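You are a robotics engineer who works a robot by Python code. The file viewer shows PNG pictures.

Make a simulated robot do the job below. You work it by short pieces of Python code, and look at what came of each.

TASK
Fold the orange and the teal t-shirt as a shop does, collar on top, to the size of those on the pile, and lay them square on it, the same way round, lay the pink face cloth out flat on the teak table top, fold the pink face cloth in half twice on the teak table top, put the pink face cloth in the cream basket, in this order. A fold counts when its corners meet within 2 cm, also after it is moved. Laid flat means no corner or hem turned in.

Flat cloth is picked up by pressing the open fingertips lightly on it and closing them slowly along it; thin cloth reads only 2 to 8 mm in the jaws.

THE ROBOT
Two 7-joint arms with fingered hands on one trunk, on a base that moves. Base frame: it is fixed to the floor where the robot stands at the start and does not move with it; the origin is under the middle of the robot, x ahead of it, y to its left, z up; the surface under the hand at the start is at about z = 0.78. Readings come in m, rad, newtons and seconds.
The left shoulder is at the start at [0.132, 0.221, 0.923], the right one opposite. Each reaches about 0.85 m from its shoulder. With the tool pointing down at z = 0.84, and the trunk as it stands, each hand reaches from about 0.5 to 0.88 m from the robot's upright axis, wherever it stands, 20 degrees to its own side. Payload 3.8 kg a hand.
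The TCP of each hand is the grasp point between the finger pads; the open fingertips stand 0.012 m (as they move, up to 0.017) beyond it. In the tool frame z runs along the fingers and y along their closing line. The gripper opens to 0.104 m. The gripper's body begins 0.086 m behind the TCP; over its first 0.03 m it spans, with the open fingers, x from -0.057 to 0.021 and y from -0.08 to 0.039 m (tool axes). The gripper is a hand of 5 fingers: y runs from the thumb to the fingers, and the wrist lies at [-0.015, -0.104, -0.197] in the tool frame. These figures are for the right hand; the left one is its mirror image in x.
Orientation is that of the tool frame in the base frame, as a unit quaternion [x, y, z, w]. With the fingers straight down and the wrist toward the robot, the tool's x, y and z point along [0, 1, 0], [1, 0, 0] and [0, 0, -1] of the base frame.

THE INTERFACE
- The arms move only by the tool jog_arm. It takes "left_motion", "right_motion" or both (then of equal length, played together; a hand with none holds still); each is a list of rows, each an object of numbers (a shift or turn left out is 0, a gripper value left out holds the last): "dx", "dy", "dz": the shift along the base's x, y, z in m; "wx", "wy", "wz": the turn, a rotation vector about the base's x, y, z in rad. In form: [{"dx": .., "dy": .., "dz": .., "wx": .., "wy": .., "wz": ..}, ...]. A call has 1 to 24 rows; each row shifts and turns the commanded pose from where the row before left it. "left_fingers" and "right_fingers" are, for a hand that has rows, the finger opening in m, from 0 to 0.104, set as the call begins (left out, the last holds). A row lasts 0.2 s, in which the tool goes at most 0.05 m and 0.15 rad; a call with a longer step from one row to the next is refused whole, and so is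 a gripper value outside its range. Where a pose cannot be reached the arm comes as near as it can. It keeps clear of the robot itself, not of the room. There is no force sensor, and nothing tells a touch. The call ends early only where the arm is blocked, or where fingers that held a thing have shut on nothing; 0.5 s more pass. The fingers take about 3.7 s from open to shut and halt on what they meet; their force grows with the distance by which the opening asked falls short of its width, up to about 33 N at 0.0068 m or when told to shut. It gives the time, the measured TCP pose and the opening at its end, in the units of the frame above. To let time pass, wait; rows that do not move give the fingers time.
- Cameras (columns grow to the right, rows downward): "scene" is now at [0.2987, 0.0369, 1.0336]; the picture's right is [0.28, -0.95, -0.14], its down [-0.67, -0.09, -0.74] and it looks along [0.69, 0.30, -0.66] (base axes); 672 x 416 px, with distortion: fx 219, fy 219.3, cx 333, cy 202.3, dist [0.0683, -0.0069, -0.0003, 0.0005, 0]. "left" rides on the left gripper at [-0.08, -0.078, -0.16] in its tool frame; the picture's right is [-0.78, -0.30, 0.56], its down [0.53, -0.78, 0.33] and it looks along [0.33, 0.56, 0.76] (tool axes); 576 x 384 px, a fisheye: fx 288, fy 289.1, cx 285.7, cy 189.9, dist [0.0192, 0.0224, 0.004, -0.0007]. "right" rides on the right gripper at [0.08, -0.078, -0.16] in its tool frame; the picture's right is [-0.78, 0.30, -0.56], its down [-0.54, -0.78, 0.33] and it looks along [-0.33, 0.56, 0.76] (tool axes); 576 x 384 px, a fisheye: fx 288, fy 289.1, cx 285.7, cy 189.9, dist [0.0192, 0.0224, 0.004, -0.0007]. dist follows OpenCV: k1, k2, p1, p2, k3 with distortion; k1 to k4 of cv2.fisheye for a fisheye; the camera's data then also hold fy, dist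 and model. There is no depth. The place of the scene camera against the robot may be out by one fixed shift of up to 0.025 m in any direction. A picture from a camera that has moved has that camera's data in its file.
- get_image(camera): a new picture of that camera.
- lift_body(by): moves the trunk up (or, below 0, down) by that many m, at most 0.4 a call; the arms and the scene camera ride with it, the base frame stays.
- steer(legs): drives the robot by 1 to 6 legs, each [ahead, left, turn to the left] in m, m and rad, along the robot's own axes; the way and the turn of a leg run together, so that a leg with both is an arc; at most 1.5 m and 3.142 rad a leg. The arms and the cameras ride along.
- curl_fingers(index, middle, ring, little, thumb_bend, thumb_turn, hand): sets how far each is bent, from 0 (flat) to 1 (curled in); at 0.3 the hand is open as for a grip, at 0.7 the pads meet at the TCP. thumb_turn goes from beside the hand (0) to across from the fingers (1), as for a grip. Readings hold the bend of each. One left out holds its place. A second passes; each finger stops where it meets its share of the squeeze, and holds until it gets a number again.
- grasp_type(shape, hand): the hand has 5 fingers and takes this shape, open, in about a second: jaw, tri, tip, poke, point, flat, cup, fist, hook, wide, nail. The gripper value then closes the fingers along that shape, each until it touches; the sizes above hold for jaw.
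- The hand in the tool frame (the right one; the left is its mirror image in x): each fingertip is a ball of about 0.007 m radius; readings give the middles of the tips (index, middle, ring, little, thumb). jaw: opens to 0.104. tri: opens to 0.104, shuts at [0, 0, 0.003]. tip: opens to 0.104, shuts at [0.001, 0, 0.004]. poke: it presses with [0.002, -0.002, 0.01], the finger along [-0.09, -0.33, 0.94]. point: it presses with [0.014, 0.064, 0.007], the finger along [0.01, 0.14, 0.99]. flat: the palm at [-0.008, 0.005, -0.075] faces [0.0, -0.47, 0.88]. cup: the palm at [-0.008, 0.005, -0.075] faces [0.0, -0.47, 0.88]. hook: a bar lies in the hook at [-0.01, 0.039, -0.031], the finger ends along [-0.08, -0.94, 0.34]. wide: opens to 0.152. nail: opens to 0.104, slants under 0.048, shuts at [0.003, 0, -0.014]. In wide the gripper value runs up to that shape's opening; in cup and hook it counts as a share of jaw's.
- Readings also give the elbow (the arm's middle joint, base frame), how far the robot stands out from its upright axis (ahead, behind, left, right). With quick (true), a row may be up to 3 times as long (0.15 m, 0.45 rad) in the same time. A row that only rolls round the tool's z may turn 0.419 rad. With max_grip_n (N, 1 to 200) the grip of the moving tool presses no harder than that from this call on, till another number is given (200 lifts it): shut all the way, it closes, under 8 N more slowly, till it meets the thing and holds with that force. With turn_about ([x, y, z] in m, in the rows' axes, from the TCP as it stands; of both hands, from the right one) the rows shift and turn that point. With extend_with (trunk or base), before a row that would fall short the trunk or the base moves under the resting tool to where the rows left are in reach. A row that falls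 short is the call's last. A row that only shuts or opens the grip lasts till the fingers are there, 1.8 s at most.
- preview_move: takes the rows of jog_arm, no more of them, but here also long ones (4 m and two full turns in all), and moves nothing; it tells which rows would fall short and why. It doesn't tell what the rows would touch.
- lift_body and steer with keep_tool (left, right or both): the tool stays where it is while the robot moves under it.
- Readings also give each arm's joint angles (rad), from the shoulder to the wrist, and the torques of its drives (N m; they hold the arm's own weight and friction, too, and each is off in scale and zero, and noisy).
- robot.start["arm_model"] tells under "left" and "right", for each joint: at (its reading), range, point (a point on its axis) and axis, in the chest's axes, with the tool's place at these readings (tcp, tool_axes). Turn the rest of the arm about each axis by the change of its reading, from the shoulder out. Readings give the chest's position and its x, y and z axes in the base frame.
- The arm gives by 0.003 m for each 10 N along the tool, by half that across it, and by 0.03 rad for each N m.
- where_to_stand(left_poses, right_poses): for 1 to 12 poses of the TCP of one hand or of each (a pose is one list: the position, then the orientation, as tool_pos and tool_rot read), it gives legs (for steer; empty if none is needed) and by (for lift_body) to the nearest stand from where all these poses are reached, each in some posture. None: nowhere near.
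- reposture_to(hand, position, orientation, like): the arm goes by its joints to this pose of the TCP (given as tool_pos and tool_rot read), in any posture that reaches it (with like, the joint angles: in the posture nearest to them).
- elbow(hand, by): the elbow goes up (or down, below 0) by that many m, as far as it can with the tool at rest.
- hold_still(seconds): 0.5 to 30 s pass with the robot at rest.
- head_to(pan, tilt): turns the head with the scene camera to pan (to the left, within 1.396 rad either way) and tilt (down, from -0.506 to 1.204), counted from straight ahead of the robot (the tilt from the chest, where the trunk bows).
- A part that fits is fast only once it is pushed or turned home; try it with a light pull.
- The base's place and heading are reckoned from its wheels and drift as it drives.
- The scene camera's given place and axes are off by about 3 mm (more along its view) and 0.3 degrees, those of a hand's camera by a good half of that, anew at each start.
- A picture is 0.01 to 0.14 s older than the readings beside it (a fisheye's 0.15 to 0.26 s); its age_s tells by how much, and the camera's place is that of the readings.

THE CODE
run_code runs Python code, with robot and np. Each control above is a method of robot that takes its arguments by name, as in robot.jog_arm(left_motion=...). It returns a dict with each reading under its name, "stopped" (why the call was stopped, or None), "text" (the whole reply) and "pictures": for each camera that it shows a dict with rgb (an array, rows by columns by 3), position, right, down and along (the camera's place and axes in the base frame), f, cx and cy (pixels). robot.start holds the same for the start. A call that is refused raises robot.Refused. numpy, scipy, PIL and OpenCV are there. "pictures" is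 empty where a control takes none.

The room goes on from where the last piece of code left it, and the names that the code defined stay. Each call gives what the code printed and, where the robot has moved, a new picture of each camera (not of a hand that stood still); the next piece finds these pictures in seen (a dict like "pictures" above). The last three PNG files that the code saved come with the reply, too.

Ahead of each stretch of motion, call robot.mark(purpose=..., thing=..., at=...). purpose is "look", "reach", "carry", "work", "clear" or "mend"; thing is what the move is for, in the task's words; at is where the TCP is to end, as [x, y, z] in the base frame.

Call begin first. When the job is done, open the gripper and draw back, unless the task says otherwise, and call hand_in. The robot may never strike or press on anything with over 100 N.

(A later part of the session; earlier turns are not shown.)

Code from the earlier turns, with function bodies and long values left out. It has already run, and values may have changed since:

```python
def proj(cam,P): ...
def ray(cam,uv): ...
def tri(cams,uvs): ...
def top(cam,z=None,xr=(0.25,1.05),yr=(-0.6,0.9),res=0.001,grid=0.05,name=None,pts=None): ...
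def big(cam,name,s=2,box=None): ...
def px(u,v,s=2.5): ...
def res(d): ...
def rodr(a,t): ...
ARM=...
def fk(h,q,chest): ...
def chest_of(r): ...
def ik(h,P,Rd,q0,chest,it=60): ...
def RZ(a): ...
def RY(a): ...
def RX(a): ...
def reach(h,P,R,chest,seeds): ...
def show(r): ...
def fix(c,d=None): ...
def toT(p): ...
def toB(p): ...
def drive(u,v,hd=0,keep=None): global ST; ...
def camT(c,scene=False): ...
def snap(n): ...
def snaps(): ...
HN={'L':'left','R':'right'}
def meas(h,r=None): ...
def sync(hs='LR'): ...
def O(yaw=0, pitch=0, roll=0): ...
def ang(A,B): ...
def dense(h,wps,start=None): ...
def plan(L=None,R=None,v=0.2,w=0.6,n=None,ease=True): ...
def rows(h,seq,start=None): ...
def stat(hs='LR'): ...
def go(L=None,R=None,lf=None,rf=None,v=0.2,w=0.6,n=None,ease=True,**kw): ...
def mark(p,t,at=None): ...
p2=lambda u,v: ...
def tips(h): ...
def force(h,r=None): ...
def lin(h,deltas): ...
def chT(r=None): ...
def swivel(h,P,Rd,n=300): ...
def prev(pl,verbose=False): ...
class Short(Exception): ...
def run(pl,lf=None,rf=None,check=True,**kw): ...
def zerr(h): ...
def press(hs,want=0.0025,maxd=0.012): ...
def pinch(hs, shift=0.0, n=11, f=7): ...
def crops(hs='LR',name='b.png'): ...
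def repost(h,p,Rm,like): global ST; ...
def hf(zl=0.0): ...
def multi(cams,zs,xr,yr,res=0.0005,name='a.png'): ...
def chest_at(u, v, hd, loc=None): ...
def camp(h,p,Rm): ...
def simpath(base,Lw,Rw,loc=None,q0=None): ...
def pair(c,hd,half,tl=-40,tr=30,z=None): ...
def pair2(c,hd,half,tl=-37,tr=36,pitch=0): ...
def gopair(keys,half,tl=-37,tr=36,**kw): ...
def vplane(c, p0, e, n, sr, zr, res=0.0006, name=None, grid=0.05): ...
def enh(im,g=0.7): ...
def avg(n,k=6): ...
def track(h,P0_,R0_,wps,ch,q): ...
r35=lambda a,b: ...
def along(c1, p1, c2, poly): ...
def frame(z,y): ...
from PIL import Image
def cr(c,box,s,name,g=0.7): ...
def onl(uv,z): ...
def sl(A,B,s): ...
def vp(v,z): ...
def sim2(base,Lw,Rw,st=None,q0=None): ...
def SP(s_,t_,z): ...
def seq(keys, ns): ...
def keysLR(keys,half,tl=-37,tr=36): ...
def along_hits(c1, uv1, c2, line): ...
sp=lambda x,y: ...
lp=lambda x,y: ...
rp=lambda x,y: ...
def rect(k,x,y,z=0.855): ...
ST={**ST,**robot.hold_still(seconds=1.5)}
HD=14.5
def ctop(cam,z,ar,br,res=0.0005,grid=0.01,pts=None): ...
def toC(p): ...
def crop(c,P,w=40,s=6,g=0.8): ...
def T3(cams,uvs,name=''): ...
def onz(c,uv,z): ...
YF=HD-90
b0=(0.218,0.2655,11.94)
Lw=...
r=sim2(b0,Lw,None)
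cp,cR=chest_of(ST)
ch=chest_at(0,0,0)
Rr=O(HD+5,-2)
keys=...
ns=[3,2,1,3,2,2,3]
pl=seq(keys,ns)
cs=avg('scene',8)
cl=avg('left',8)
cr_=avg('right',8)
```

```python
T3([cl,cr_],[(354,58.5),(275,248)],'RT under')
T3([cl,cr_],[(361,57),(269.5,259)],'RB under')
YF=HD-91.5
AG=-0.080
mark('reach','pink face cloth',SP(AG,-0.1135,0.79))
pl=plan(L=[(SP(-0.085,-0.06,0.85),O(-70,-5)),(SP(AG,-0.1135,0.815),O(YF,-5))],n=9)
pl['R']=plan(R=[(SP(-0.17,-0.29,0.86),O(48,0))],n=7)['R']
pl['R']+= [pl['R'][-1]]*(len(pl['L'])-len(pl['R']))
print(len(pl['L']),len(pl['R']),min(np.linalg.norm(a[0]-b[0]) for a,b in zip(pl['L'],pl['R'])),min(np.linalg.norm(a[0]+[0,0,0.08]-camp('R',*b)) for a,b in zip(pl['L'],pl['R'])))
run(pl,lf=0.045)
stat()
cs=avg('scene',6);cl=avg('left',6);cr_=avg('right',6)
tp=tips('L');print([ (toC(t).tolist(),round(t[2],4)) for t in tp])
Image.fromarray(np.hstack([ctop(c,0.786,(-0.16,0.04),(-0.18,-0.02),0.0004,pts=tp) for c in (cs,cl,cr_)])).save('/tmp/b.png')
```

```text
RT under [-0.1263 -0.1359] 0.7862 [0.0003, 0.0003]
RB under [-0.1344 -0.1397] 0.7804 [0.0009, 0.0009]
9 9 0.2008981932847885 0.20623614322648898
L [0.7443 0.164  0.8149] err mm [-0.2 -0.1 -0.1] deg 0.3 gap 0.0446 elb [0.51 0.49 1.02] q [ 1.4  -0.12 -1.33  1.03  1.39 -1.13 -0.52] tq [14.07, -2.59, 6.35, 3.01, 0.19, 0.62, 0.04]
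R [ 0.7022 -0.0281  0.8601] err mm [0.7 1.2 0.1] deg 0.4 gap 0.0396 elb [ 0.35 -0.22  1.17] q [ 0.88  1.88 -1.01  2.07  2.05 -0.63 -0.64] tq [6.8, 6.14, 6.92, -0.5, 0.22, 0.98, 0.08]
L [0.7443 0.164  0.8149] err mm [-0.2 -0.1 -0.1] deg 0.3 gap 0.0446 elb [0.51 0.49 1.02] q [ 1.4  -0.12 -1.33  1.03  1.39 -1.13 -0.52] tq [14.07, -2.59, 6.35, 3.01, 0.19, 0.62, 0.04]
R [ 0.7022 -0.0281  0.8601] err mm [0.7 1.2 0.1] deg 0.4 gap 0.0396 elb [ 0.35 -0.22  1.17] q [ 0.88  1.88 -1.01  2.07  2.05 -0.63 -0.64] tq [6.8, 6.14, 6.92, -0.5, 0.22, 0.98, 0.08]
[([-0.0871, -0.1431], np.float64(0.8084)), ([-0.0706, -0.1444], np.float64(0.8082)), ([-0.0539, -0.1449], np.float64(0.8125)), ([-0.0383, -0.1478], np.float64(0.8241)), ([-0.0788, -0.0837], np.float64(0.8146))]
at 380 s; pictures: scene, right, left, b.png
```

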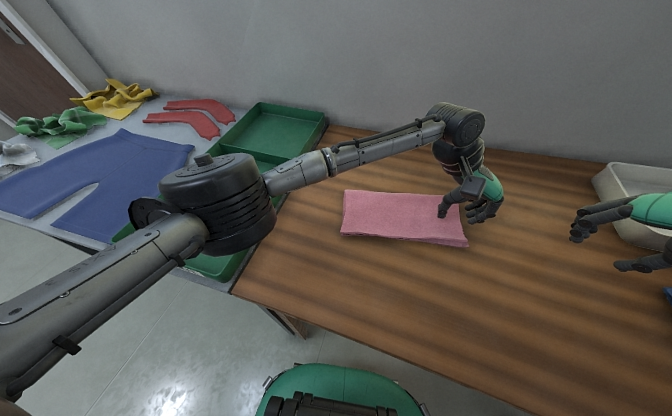

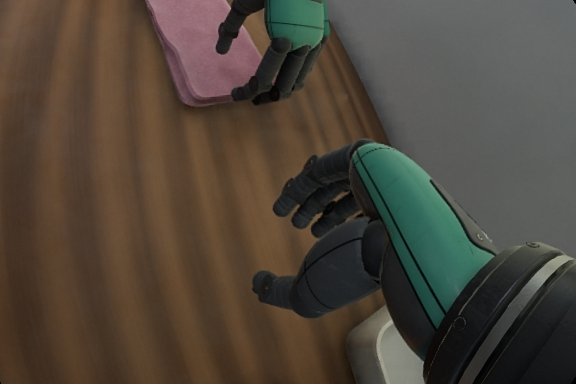

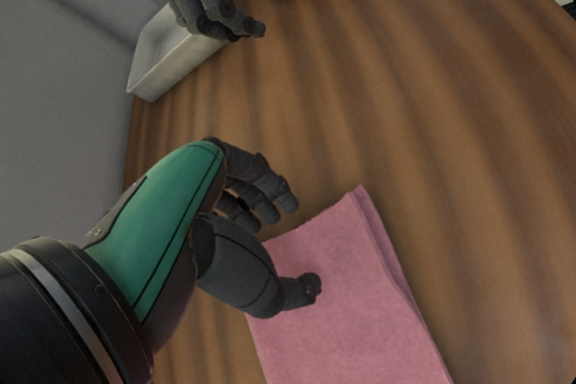

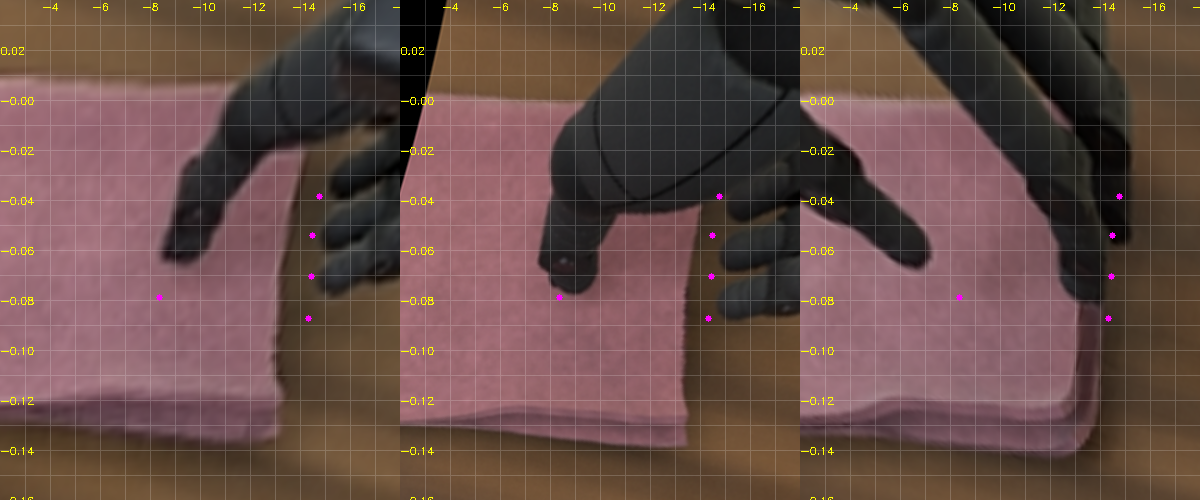

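```python
mark('reach','pink face cloth',SP(AG,-0.1145,0.79))
Rg=O(YF,-5)
run(seq({'L':[(SP(AG,-0.1145,0.796),Rg),(SP(AG,-0.1145,0.789),Rg)]},[2,2]),check=False)
press('L',want=0.0028,maxd=0.004)
print(ST['left_fingertips']);tp=tips('L');print([ (toC(t).tolist(),float(round(t[2],4))) for t in tp])
cl=avg('left',4);cr_=avg('right',4)
Image.fromarray(np.hstack([crop(c,SP(-0.08,-0.125,0.786),60,5) for c in (cl,cr_)])).save('/tmp/a.png')
```

```text
L [0.7449 0.1629 0.7928] err mm [ 0.2 -0.3  3.8] deg 0.4 gap 0.0452 elb [0.51 0.49 1.02] q [ 1.43 -0.12 -1.45  0.99  1.5  -1.02 -0.54] tq [11.96, -2.09, 4.18, 1.19, -0.03, 0.26, -0.11]
L [0.7449 0.1629 0.7928] err mm [ 0.2 -0.3  3.8] deg 0.4 gap 0.0452 elb [0.51 0.49 1.02] q [ 1.43 -0.12 -1.45  0.99  1.5  -1.02 -0.54] tq [11.96, -2.09, 4.18, 1.19, -0.03, 0.26, -0.11]
[[-0.0064, 0.0292, 0.0046], [0.0105, 0.031, 0.004], [0.0272, 0.0307, -0.0004], [0.0428, 0.0321, -0.0122], [-0.0005, -0.031, 0.0029]]
[([-0.0871, -0.1434], 0.7859), ([-0.0702, -0.1456], 0.7863), ([-0.0535, -0.1461], 0.7907), ([-0.0379, -0.1489], 0.8023), ([-0.0796, -0.0837], 0.7924)]
at 381 s; pictures: scene, left, a.png
```

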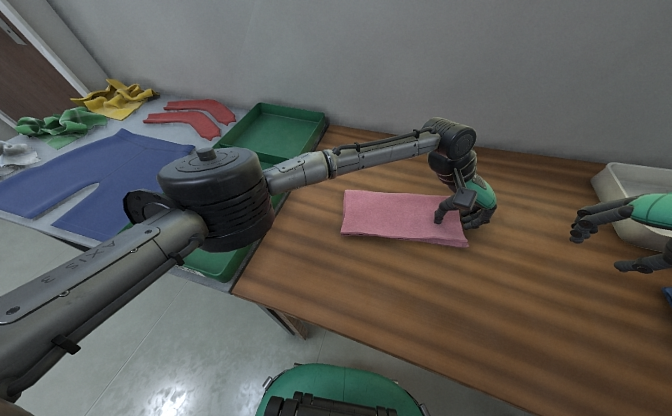

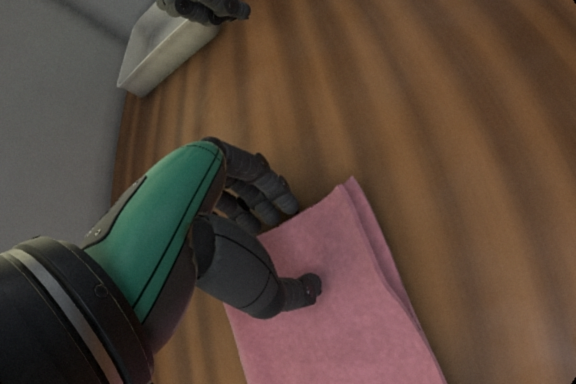

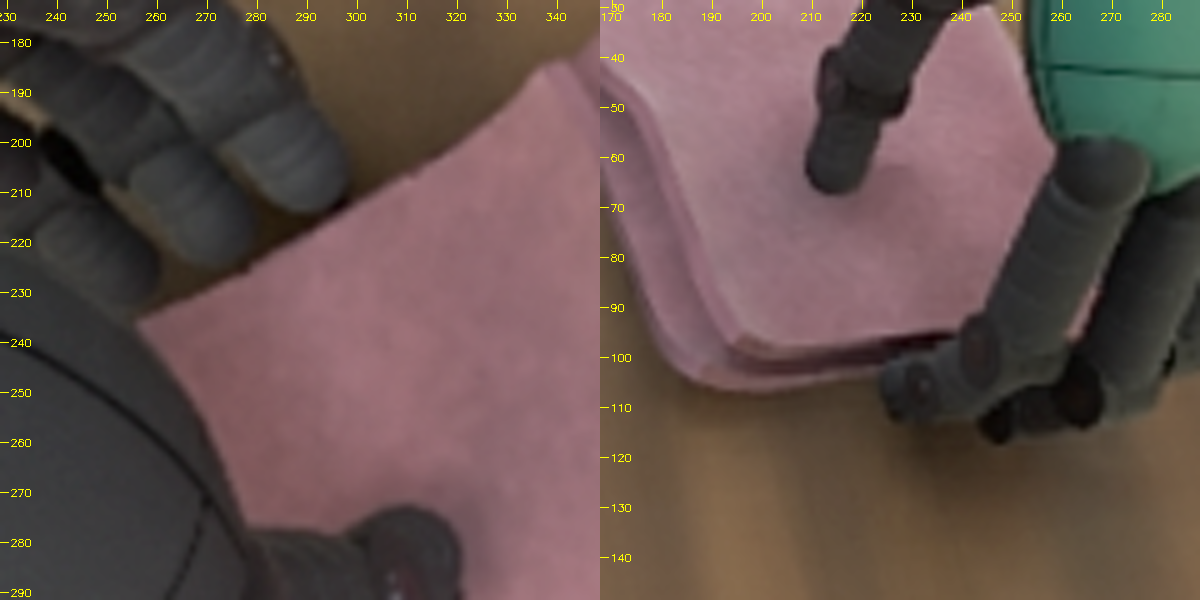

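```python
mark('work','pink face cloth',SP(AG,-0.095,0.82))
ks=[(SP(AG,-0.1145+0.014*k/9,0.789),O(YF,p)) for k,p in zip(range(1,10),[-3.8,-4,-4.3,-4.8,-5.4,-6.2,-7,-8,-9])]
ks+= [ks[-1]]*4
run({'L':ks},lf=0,max_grip_n=7,check=False)
print(ST['left_fingertips']);tp=tips('L');print([ (toC(t).tolist(),float(round(t[2],4))) for t in tp])
cl=avg('left',4);cr_=avg('right',4)
Image.fromarray(np.hstack([crop(c,SP(-0.08,-0.11,0.79),60,5) for c in (cl,cr_)])).save('/tmp/a.png')
```

```text
L [0.7418 0.1756 0.7928] err mm [ 0.6 -1.1  3.8] deg 0.2 gap 0.0016 elb [0.52 0.49 1.04] q [ 1.49 -0.12 -1.53  1.    1.55 -1.05 -0.5 ] tq [12.39, -0.66, 3.73, 0.91, -0.16, 0.02, -0.02]
[[-0.0057, 0.0048, 0.0047], [0.0109, 0.005, 0.0045], [0.027, 0.0, 0.0016], [0.0434, 0.0022, -0.0118], [-0.0002, -0.0181, 0.0041]]
[([-0.0856, -0.1056], 0.7874), ([-0.069, -0.1062], 0.7876), ([-0.0527, -0.1021], 0.7912), ([-0.0364, -0.1068], 0.804), ([-0.0795, -0.0832], 0.7915)]
at 384 s; pictures: scene, left, a.png
```

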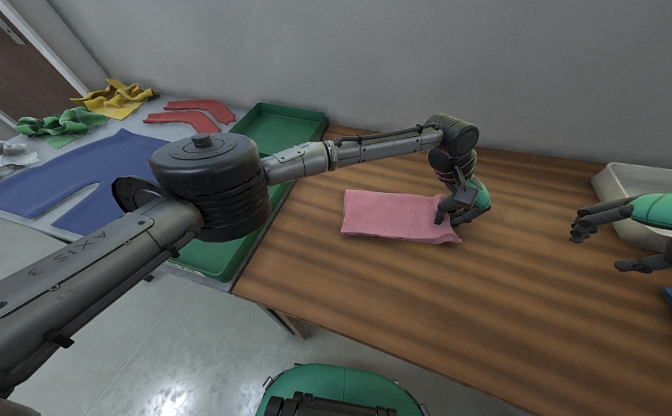

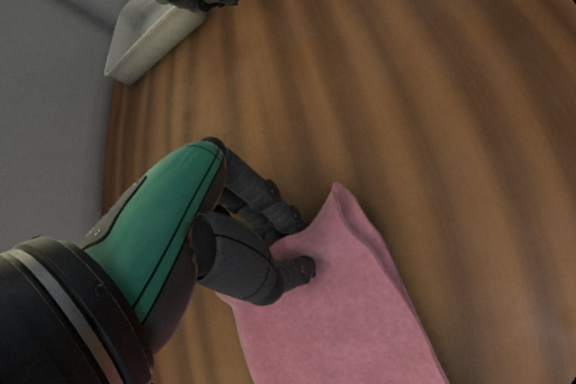

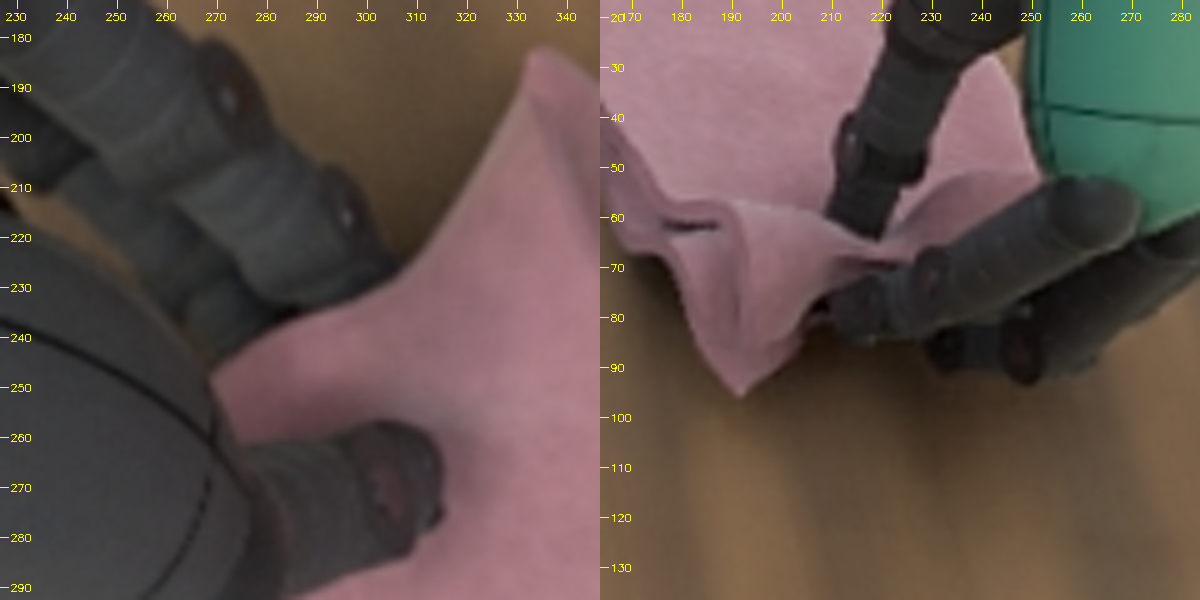

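```python
mark('work','pink face cloth',SP(AG+0.002,-0.082,0.832))
run(seq({'L':[(SP(AG,-0.1005,0.797),O(YF,-9)),(SP(AG,-0.097,0.808),O(YF,-8)),(SP(AG+0.002,-0.082,0.832),O(YF,-6))]},[2,2,3]),check=False)
print(ST['left_fingertips'])
cl=avg('left',4);cr_=avg('right',4);cs=avg('scene',4)
Image.fromarray(np.hstack([crop(c,SP(-0.08,-0.085,0.815),w,s) for c,w,s in ((cl,80,3),(cr_,60,4),(cs,40,6))])).save('/tmp/a.png')
```

```text
L [0.7385 0.1956 0.8326] err mm [-0.1  0.5  0.6] deg 0.3 gap 0.0013 elb [0.52 0.53 1.05] q [ 1.53  0.01 -1.47  1.17  1.56 -1.08 -0.46] tq [15.5, -1.78, 7.11, 1.24, 0.25, 0.44, 0.01]
[[-0.0066, 0.0047, 0.0041], [0.0107, 0.0044, 0.0054], [0.027, 0.0, 0.0016], [0.0434, 0.0022, -0.0118], [0.0002, -0.0151, 0.0035]]
at 386 s; pictures: scene, left, a.png
```

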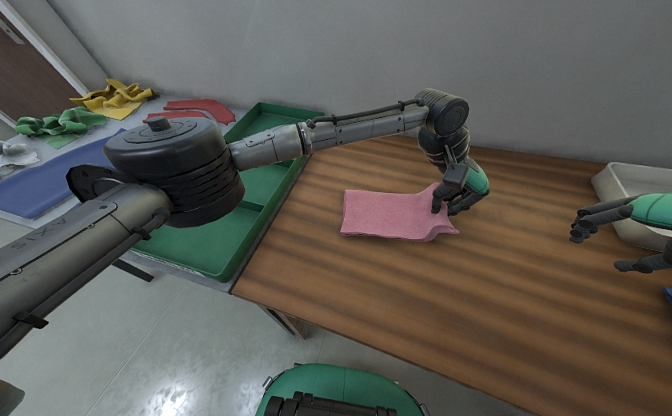

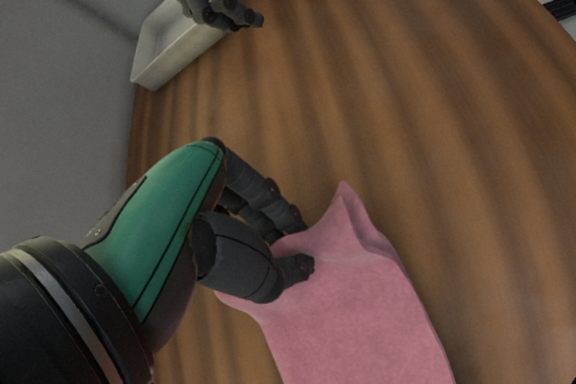

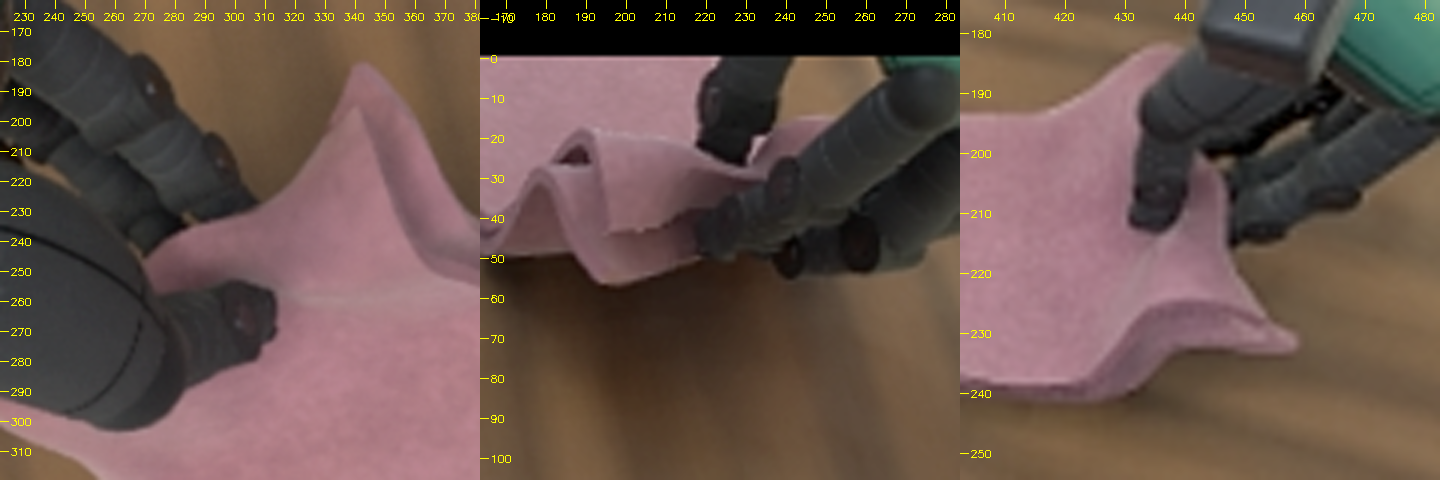

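```python
mark('work','pink face cloth',SP(-0.074,0.070,0.818))
go(L=[(SP(-0.077,-0.045,0.862),O(YF,-4)),(SP(-0.076,-0.005,0.874),O(YF+0.5,-2)),(SP(-0.075,0.036,0.856),O(YF+1,0)),(SP(-0.074,0.068,0.820),O(YF+1.5,0))],v=0.09)
print(ST['left_fingertips'])
cl=avg('left',6);cr_=avg('right',4);cs=avg('scene',6)
Image.fromarray(np.hstack([crop(c,SP(-0.08,0.07,0.80),w,s) for c,w,s in ((cl,100,3),(cs,50,6))])).save('/tmp/a.png')
Image.fromarray(np.hstack([ctop(c,0.795,(-0.17,0.04),(-0.05,0.17),0.0004) for c in (cs,cl)])).save('/tmp/b.png')
```

```text
L [0.7047 0.3419 0.8205] err mm [-0.1  0.6  0.5] deg 0.2 gap 0.0002 elb [0.45 0.67 1.03] q [ 1.42  0.55 -1.41  1.62  1.62 -1.   -0.58] tq [14.02, 0.15, 7.82, 1.87, 0.29, 0.58, -0.01]
[[-0.006, 0.0049, 0.0054], [0.0111, 0.004, 0.0053], [0.027, 0.0, 0.0016], [0.0434, 0.0022, -0.0118], [0.0002, -0.0151, 0.0035]]
at 389 s; pictures: scene, left, a.png, b.png
```

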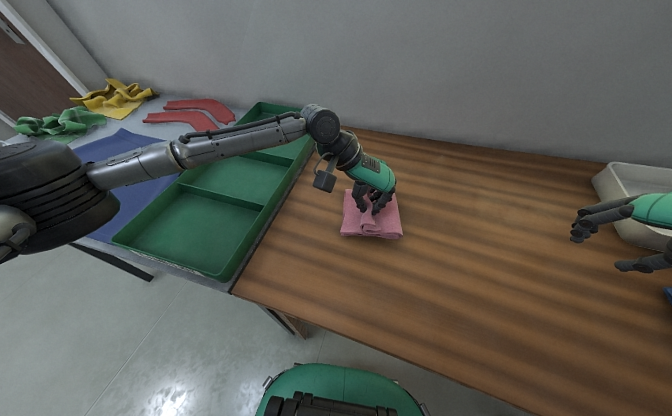

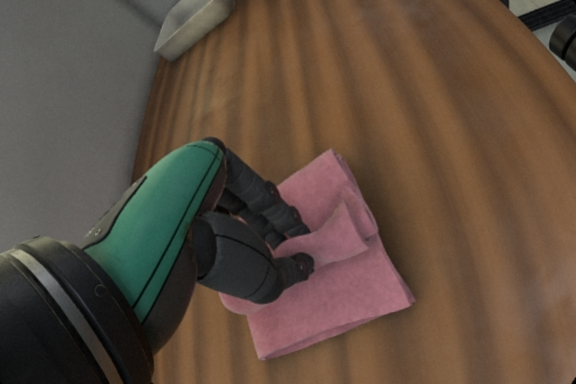

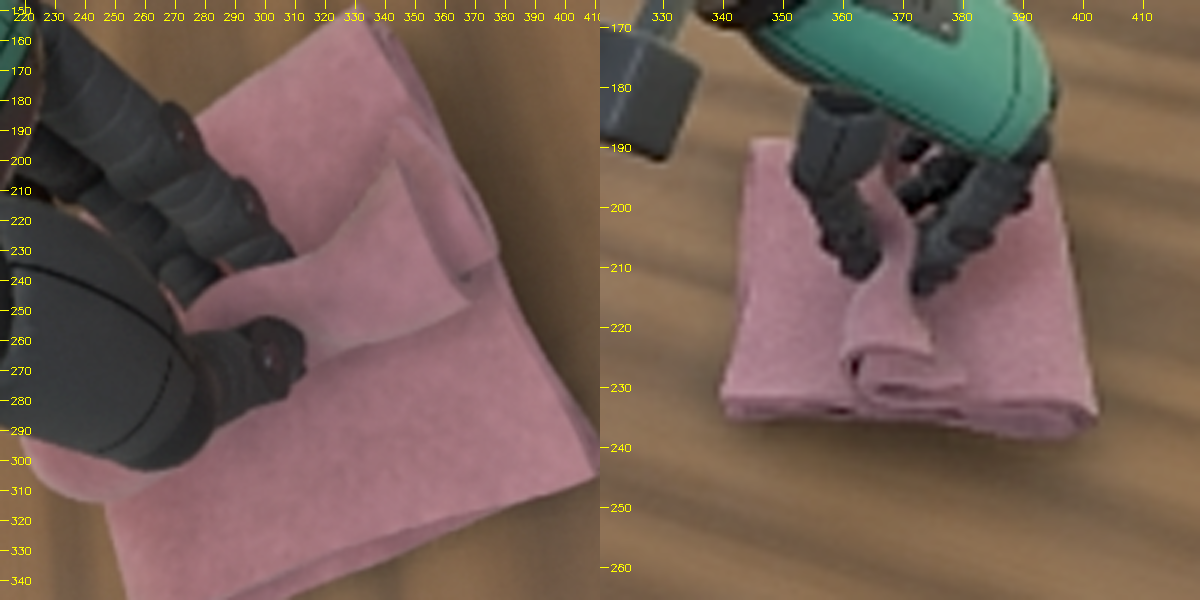

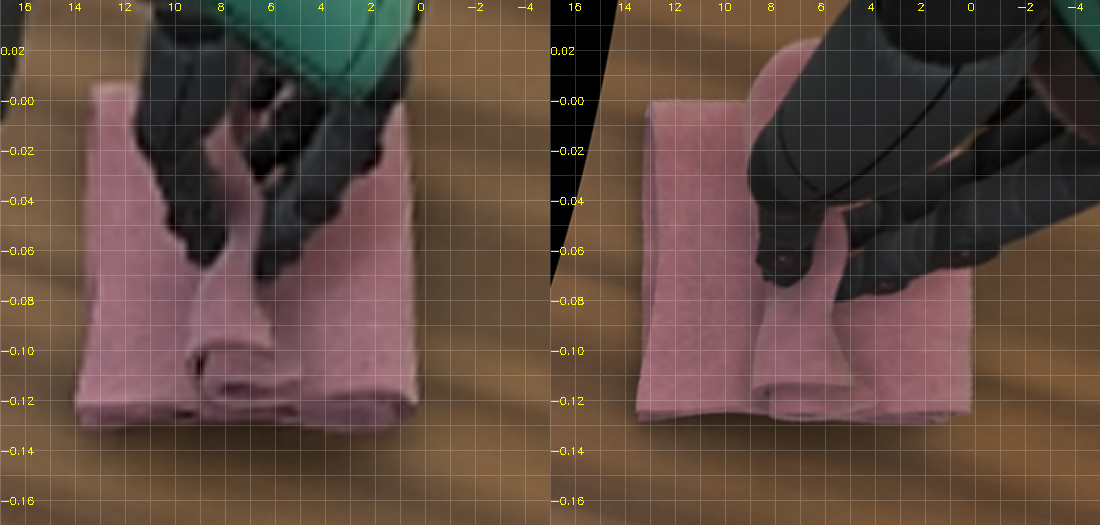

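```python
Rf=O(YF+1.5,0)
mark('work','pink face cloth',SP(-0.074,0.075,0.816))
run(seq({'L':[(SP(-0.074,0.0755,0.816),Rf)]},[2]),check=False)
mark('clear','pink face cloth',SP(-0.074,0.10,0.82))
run(seq({'L':[(SP(-0.074,0.0775,0.816),Rf),(SP(-0.074,0.098,0.820),Rf)]},[2,7]),lf=0.05,check=False)
print(ST['left_fingertips'])
cl=avg('left',6);cs=avg('scene',6)
Image.fromarray(np.hstack([crop(c,SP(-0.08,0.07,0.80),w,s) for c,w,s in ((cl,100,3),(cs,50,6))])).save('/tmp/a.png')
Image.fromarray(np.hstack([ctop(c,0.795,(-0.17,0.04),(-0.05,0.17),0.0004) for c in (cs,cl)])).save('/tmp/b.png')
```

```text
L [0.7041 0.349  0.8167] err mm [1.1 0.4 0.7] deg 0.2 gap 0.0002 elb [0.45 0.67 1.03] q [ 1.41  0.57 -1.41  1.62  1.63 -1.   -0.6 ] tq [14.26, -0.09, 7.63, 1.43, 0.27, 0.45, 0.01]
L [0.6981 0.3712 0.8203] err mm [0.8 0.8 0.3] deg 0.2 gap 0.0499 elb [0.44 0.69 1.03] q [ 1.4   0.63 -1.39  1.66  1.65 -1.02 -0.63] tq [13.42, 0.31, 7.85, 1.56, 0.42, 0.5, -0.03]
[[-0.0055, 0.0323, 0.0042], [0.0108, 0.0318, 0.0041], [0.0269, 0.0316, -0.0002], [0.0435, 0.0339, -0.0127], [-0.0005, -0.0334, 0.0033]]
at 393 s; pictures: scene, left, a.png, b.png
```

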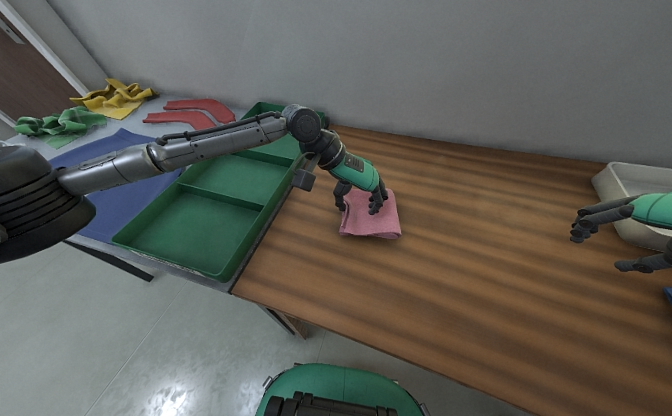

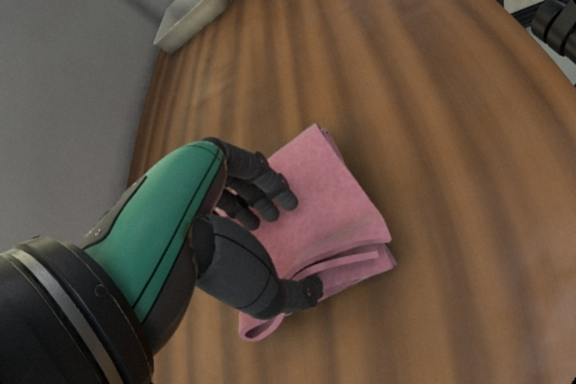

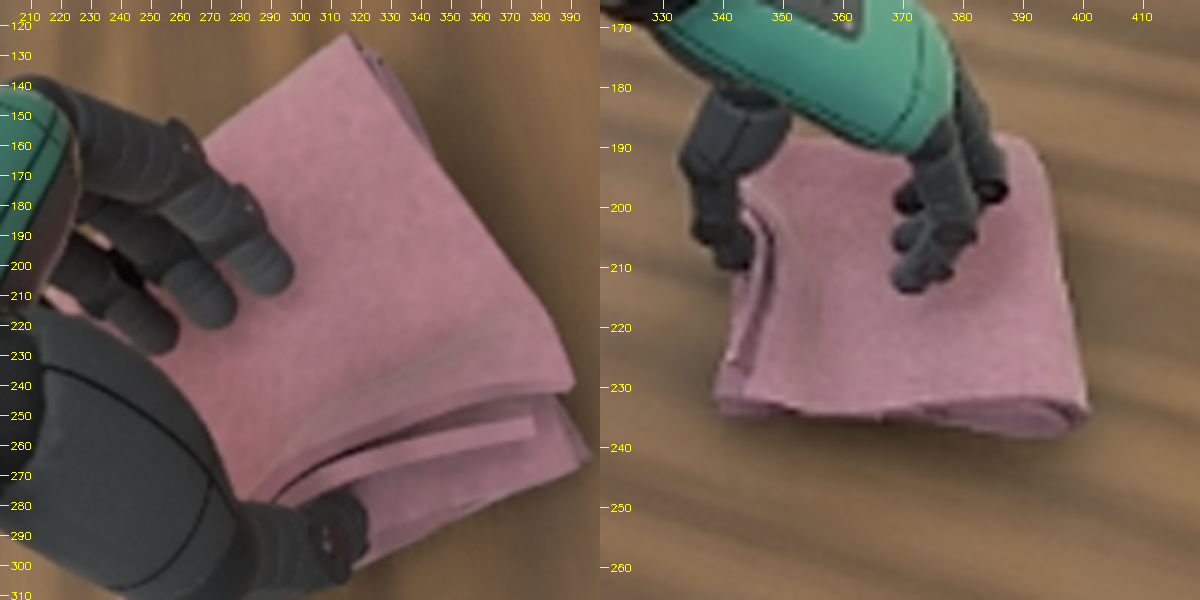

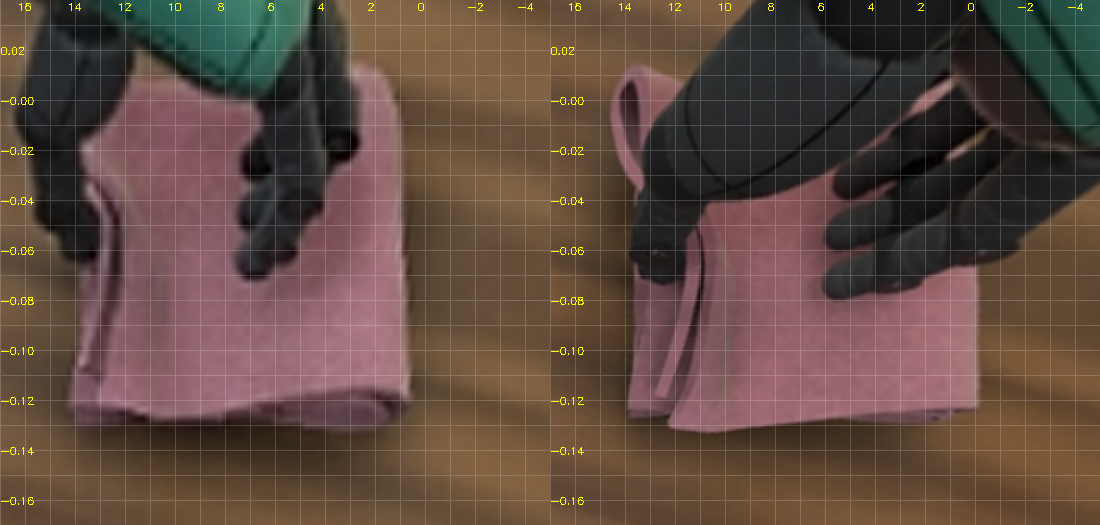

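```python
mark('clear','pink face cloth',SP(-0.085,0.115,0.875))
go(L=[(SP(-0.074,0.116,0.823),Rf),(SP(-0.076,0.128,0.842),Rf),(SP(-0.085,0.115,0.875),Rf)],v=0.08)
cl=avg('left',8);cs=avg('scene',8)
Image.fromarray(np.hstack([crop(c,SP(-0.08,0.07,0.79),w,s) for c,w,s in ((cl,100,3),(cs,50,6))])).save('/tmp/a.png')
Image.fromarray(np.hstack([ctop(c,0.79,(-0.17,0.04),(-0.05,0.17),0.0004) for c in (cs,cl)])).save('/tmp/b.png')
```

```text
L [0.6829 0.3848 0.8757] err mm [0.5 0.7 0.7] deg 0.3 gap 0.0499 elb [0.43 0.71 1.05] q [ 1.48  0.71 -1.34  1.77  1.7  -1.1  -0.57] tq [13.37, 0.91, 7.9, 0.94, 0.41, 0.61, -0.05]
at 394 s; pictures: scene, left, a.png, b.png
```

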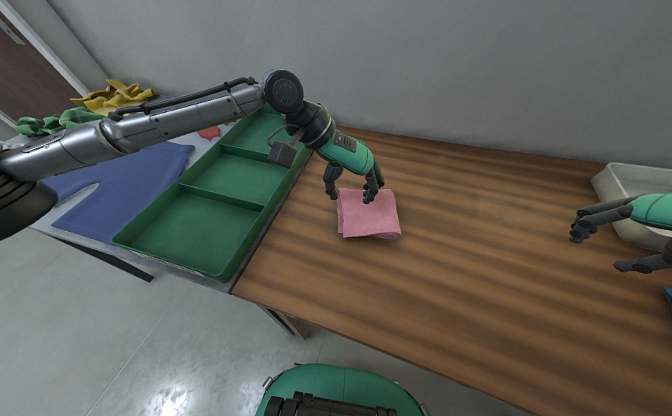

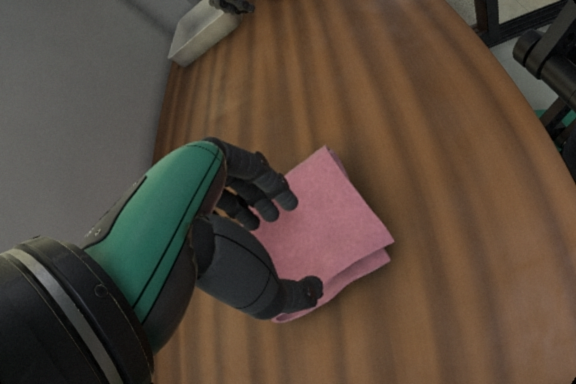

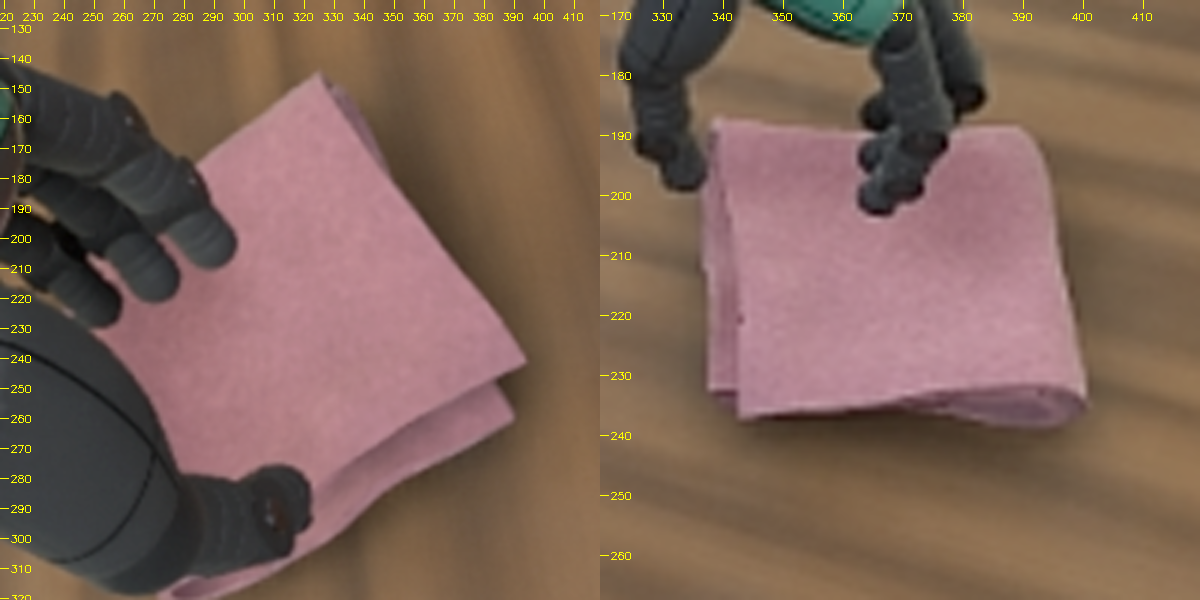

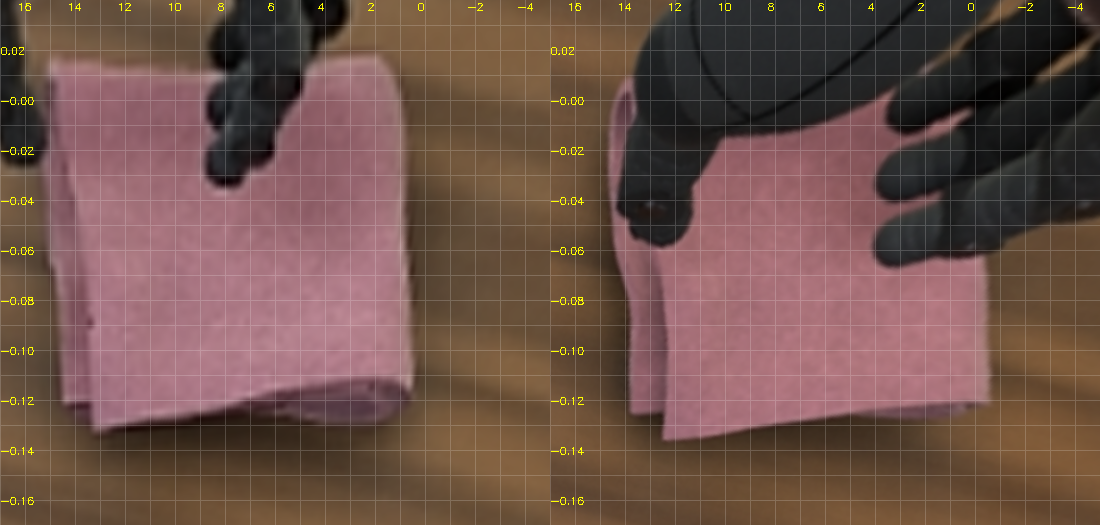

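```python
cl0=cl;cs0=cs
mark('work','pink face cloth',SP(-0.034,0.147,0.811))
run(seq({'L':[(SP(-0.055,0.140,0.835),Rf),(SP(-0.048,0.145,0.818),Rf),(SP(-0.046,0.146,0.811),Rf),(SP(-0.034,0.149,0.811),Rf)]},[3,1,1,4]),check=False)
cl=avg('left',8);cs=avg('scene',8)
Image.fromarray(np.hstack([crop(c,SP(-0.07,0.10,0.79),w,s) for c,w,s in ((cl,100,3),(cs,50,6))])).save('/tmp/a.png')
Image.fromarray(np.hstack([ctop(c,0.79,(-0.17,0.04),(-0.05,0.17),0.0004) for c in (cs,cl)])).save('/tmp/b.png')
```

```text
L [0.7229 0.4302 0.8114] err mm [-0.4  0.4  0.4] deg 0.4 gap 0.0499 elb [0.43 0.7  1.03] q [ 1.39  0.68 -1.36  1.52  1.75 -1.07 -0.84] tq [13.93, 1.36, 7.81, 1.54, 0.48, 0.46, -0.03]
at 396 s; pictures: scene, left, a.png, b.png
```

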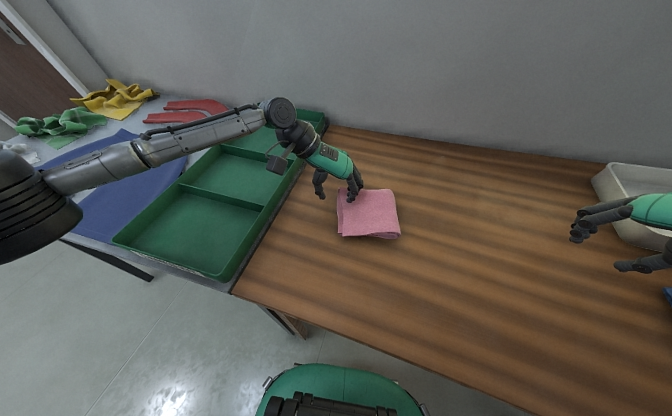

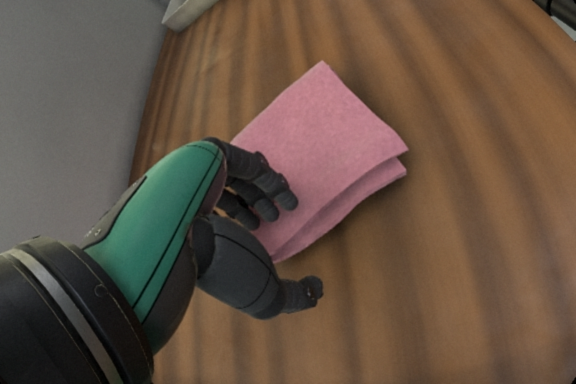

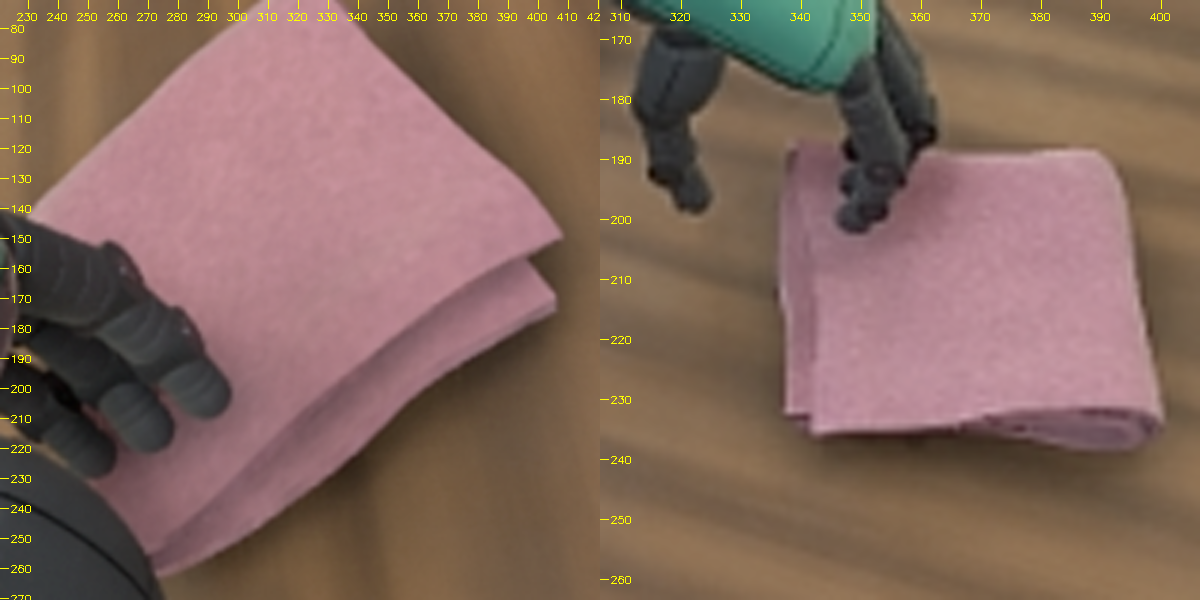

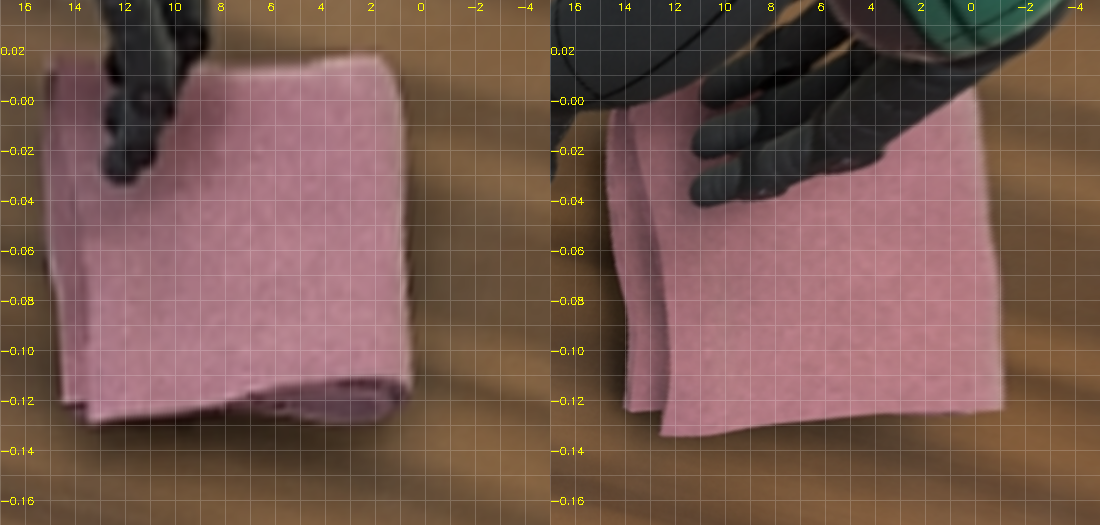

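```python
cl1=cl;cs1=cs
mark('work','pink face cloth',SP(-0.024,0.151,0.807))
run(seq({'L':[(SP(-0.0335,0.149,0.807),Rf),(SP(-0.0245,0.151,0.8065),Rf)]},[1,3]),check=False)
cl=avg('left',8);cs=avg('scene',8)
Image.fromarray(np.hstack([crop(c,SP(-0.12,0.125,0.79),w,s) for c,w,s in ((cl,50,6),(cs,25,12))])).save('/tmp/a.png')
Image.fromarray(np.hstack([ctop(c,0.79,(-0.17,0.04),(-0.05,0.17),0.0004) for c in (cs,cl)])).save('/tmp/b.png')
```

```text
L [0.7323 0.4345 0.8072] err mm [0.3 0.4 0.7] deg 0.3 gap 0.0499 elb [0.43 0.69 1.03] q [ 1.39  0.65 -1.35  1.46  1.76 -1.08 -0.88] tq [14.68, 0.5, 7.39, 1.27, 0.35, 0.42, -0.05]
at 398 s; pictures: scene, left, a.png, b.png
```

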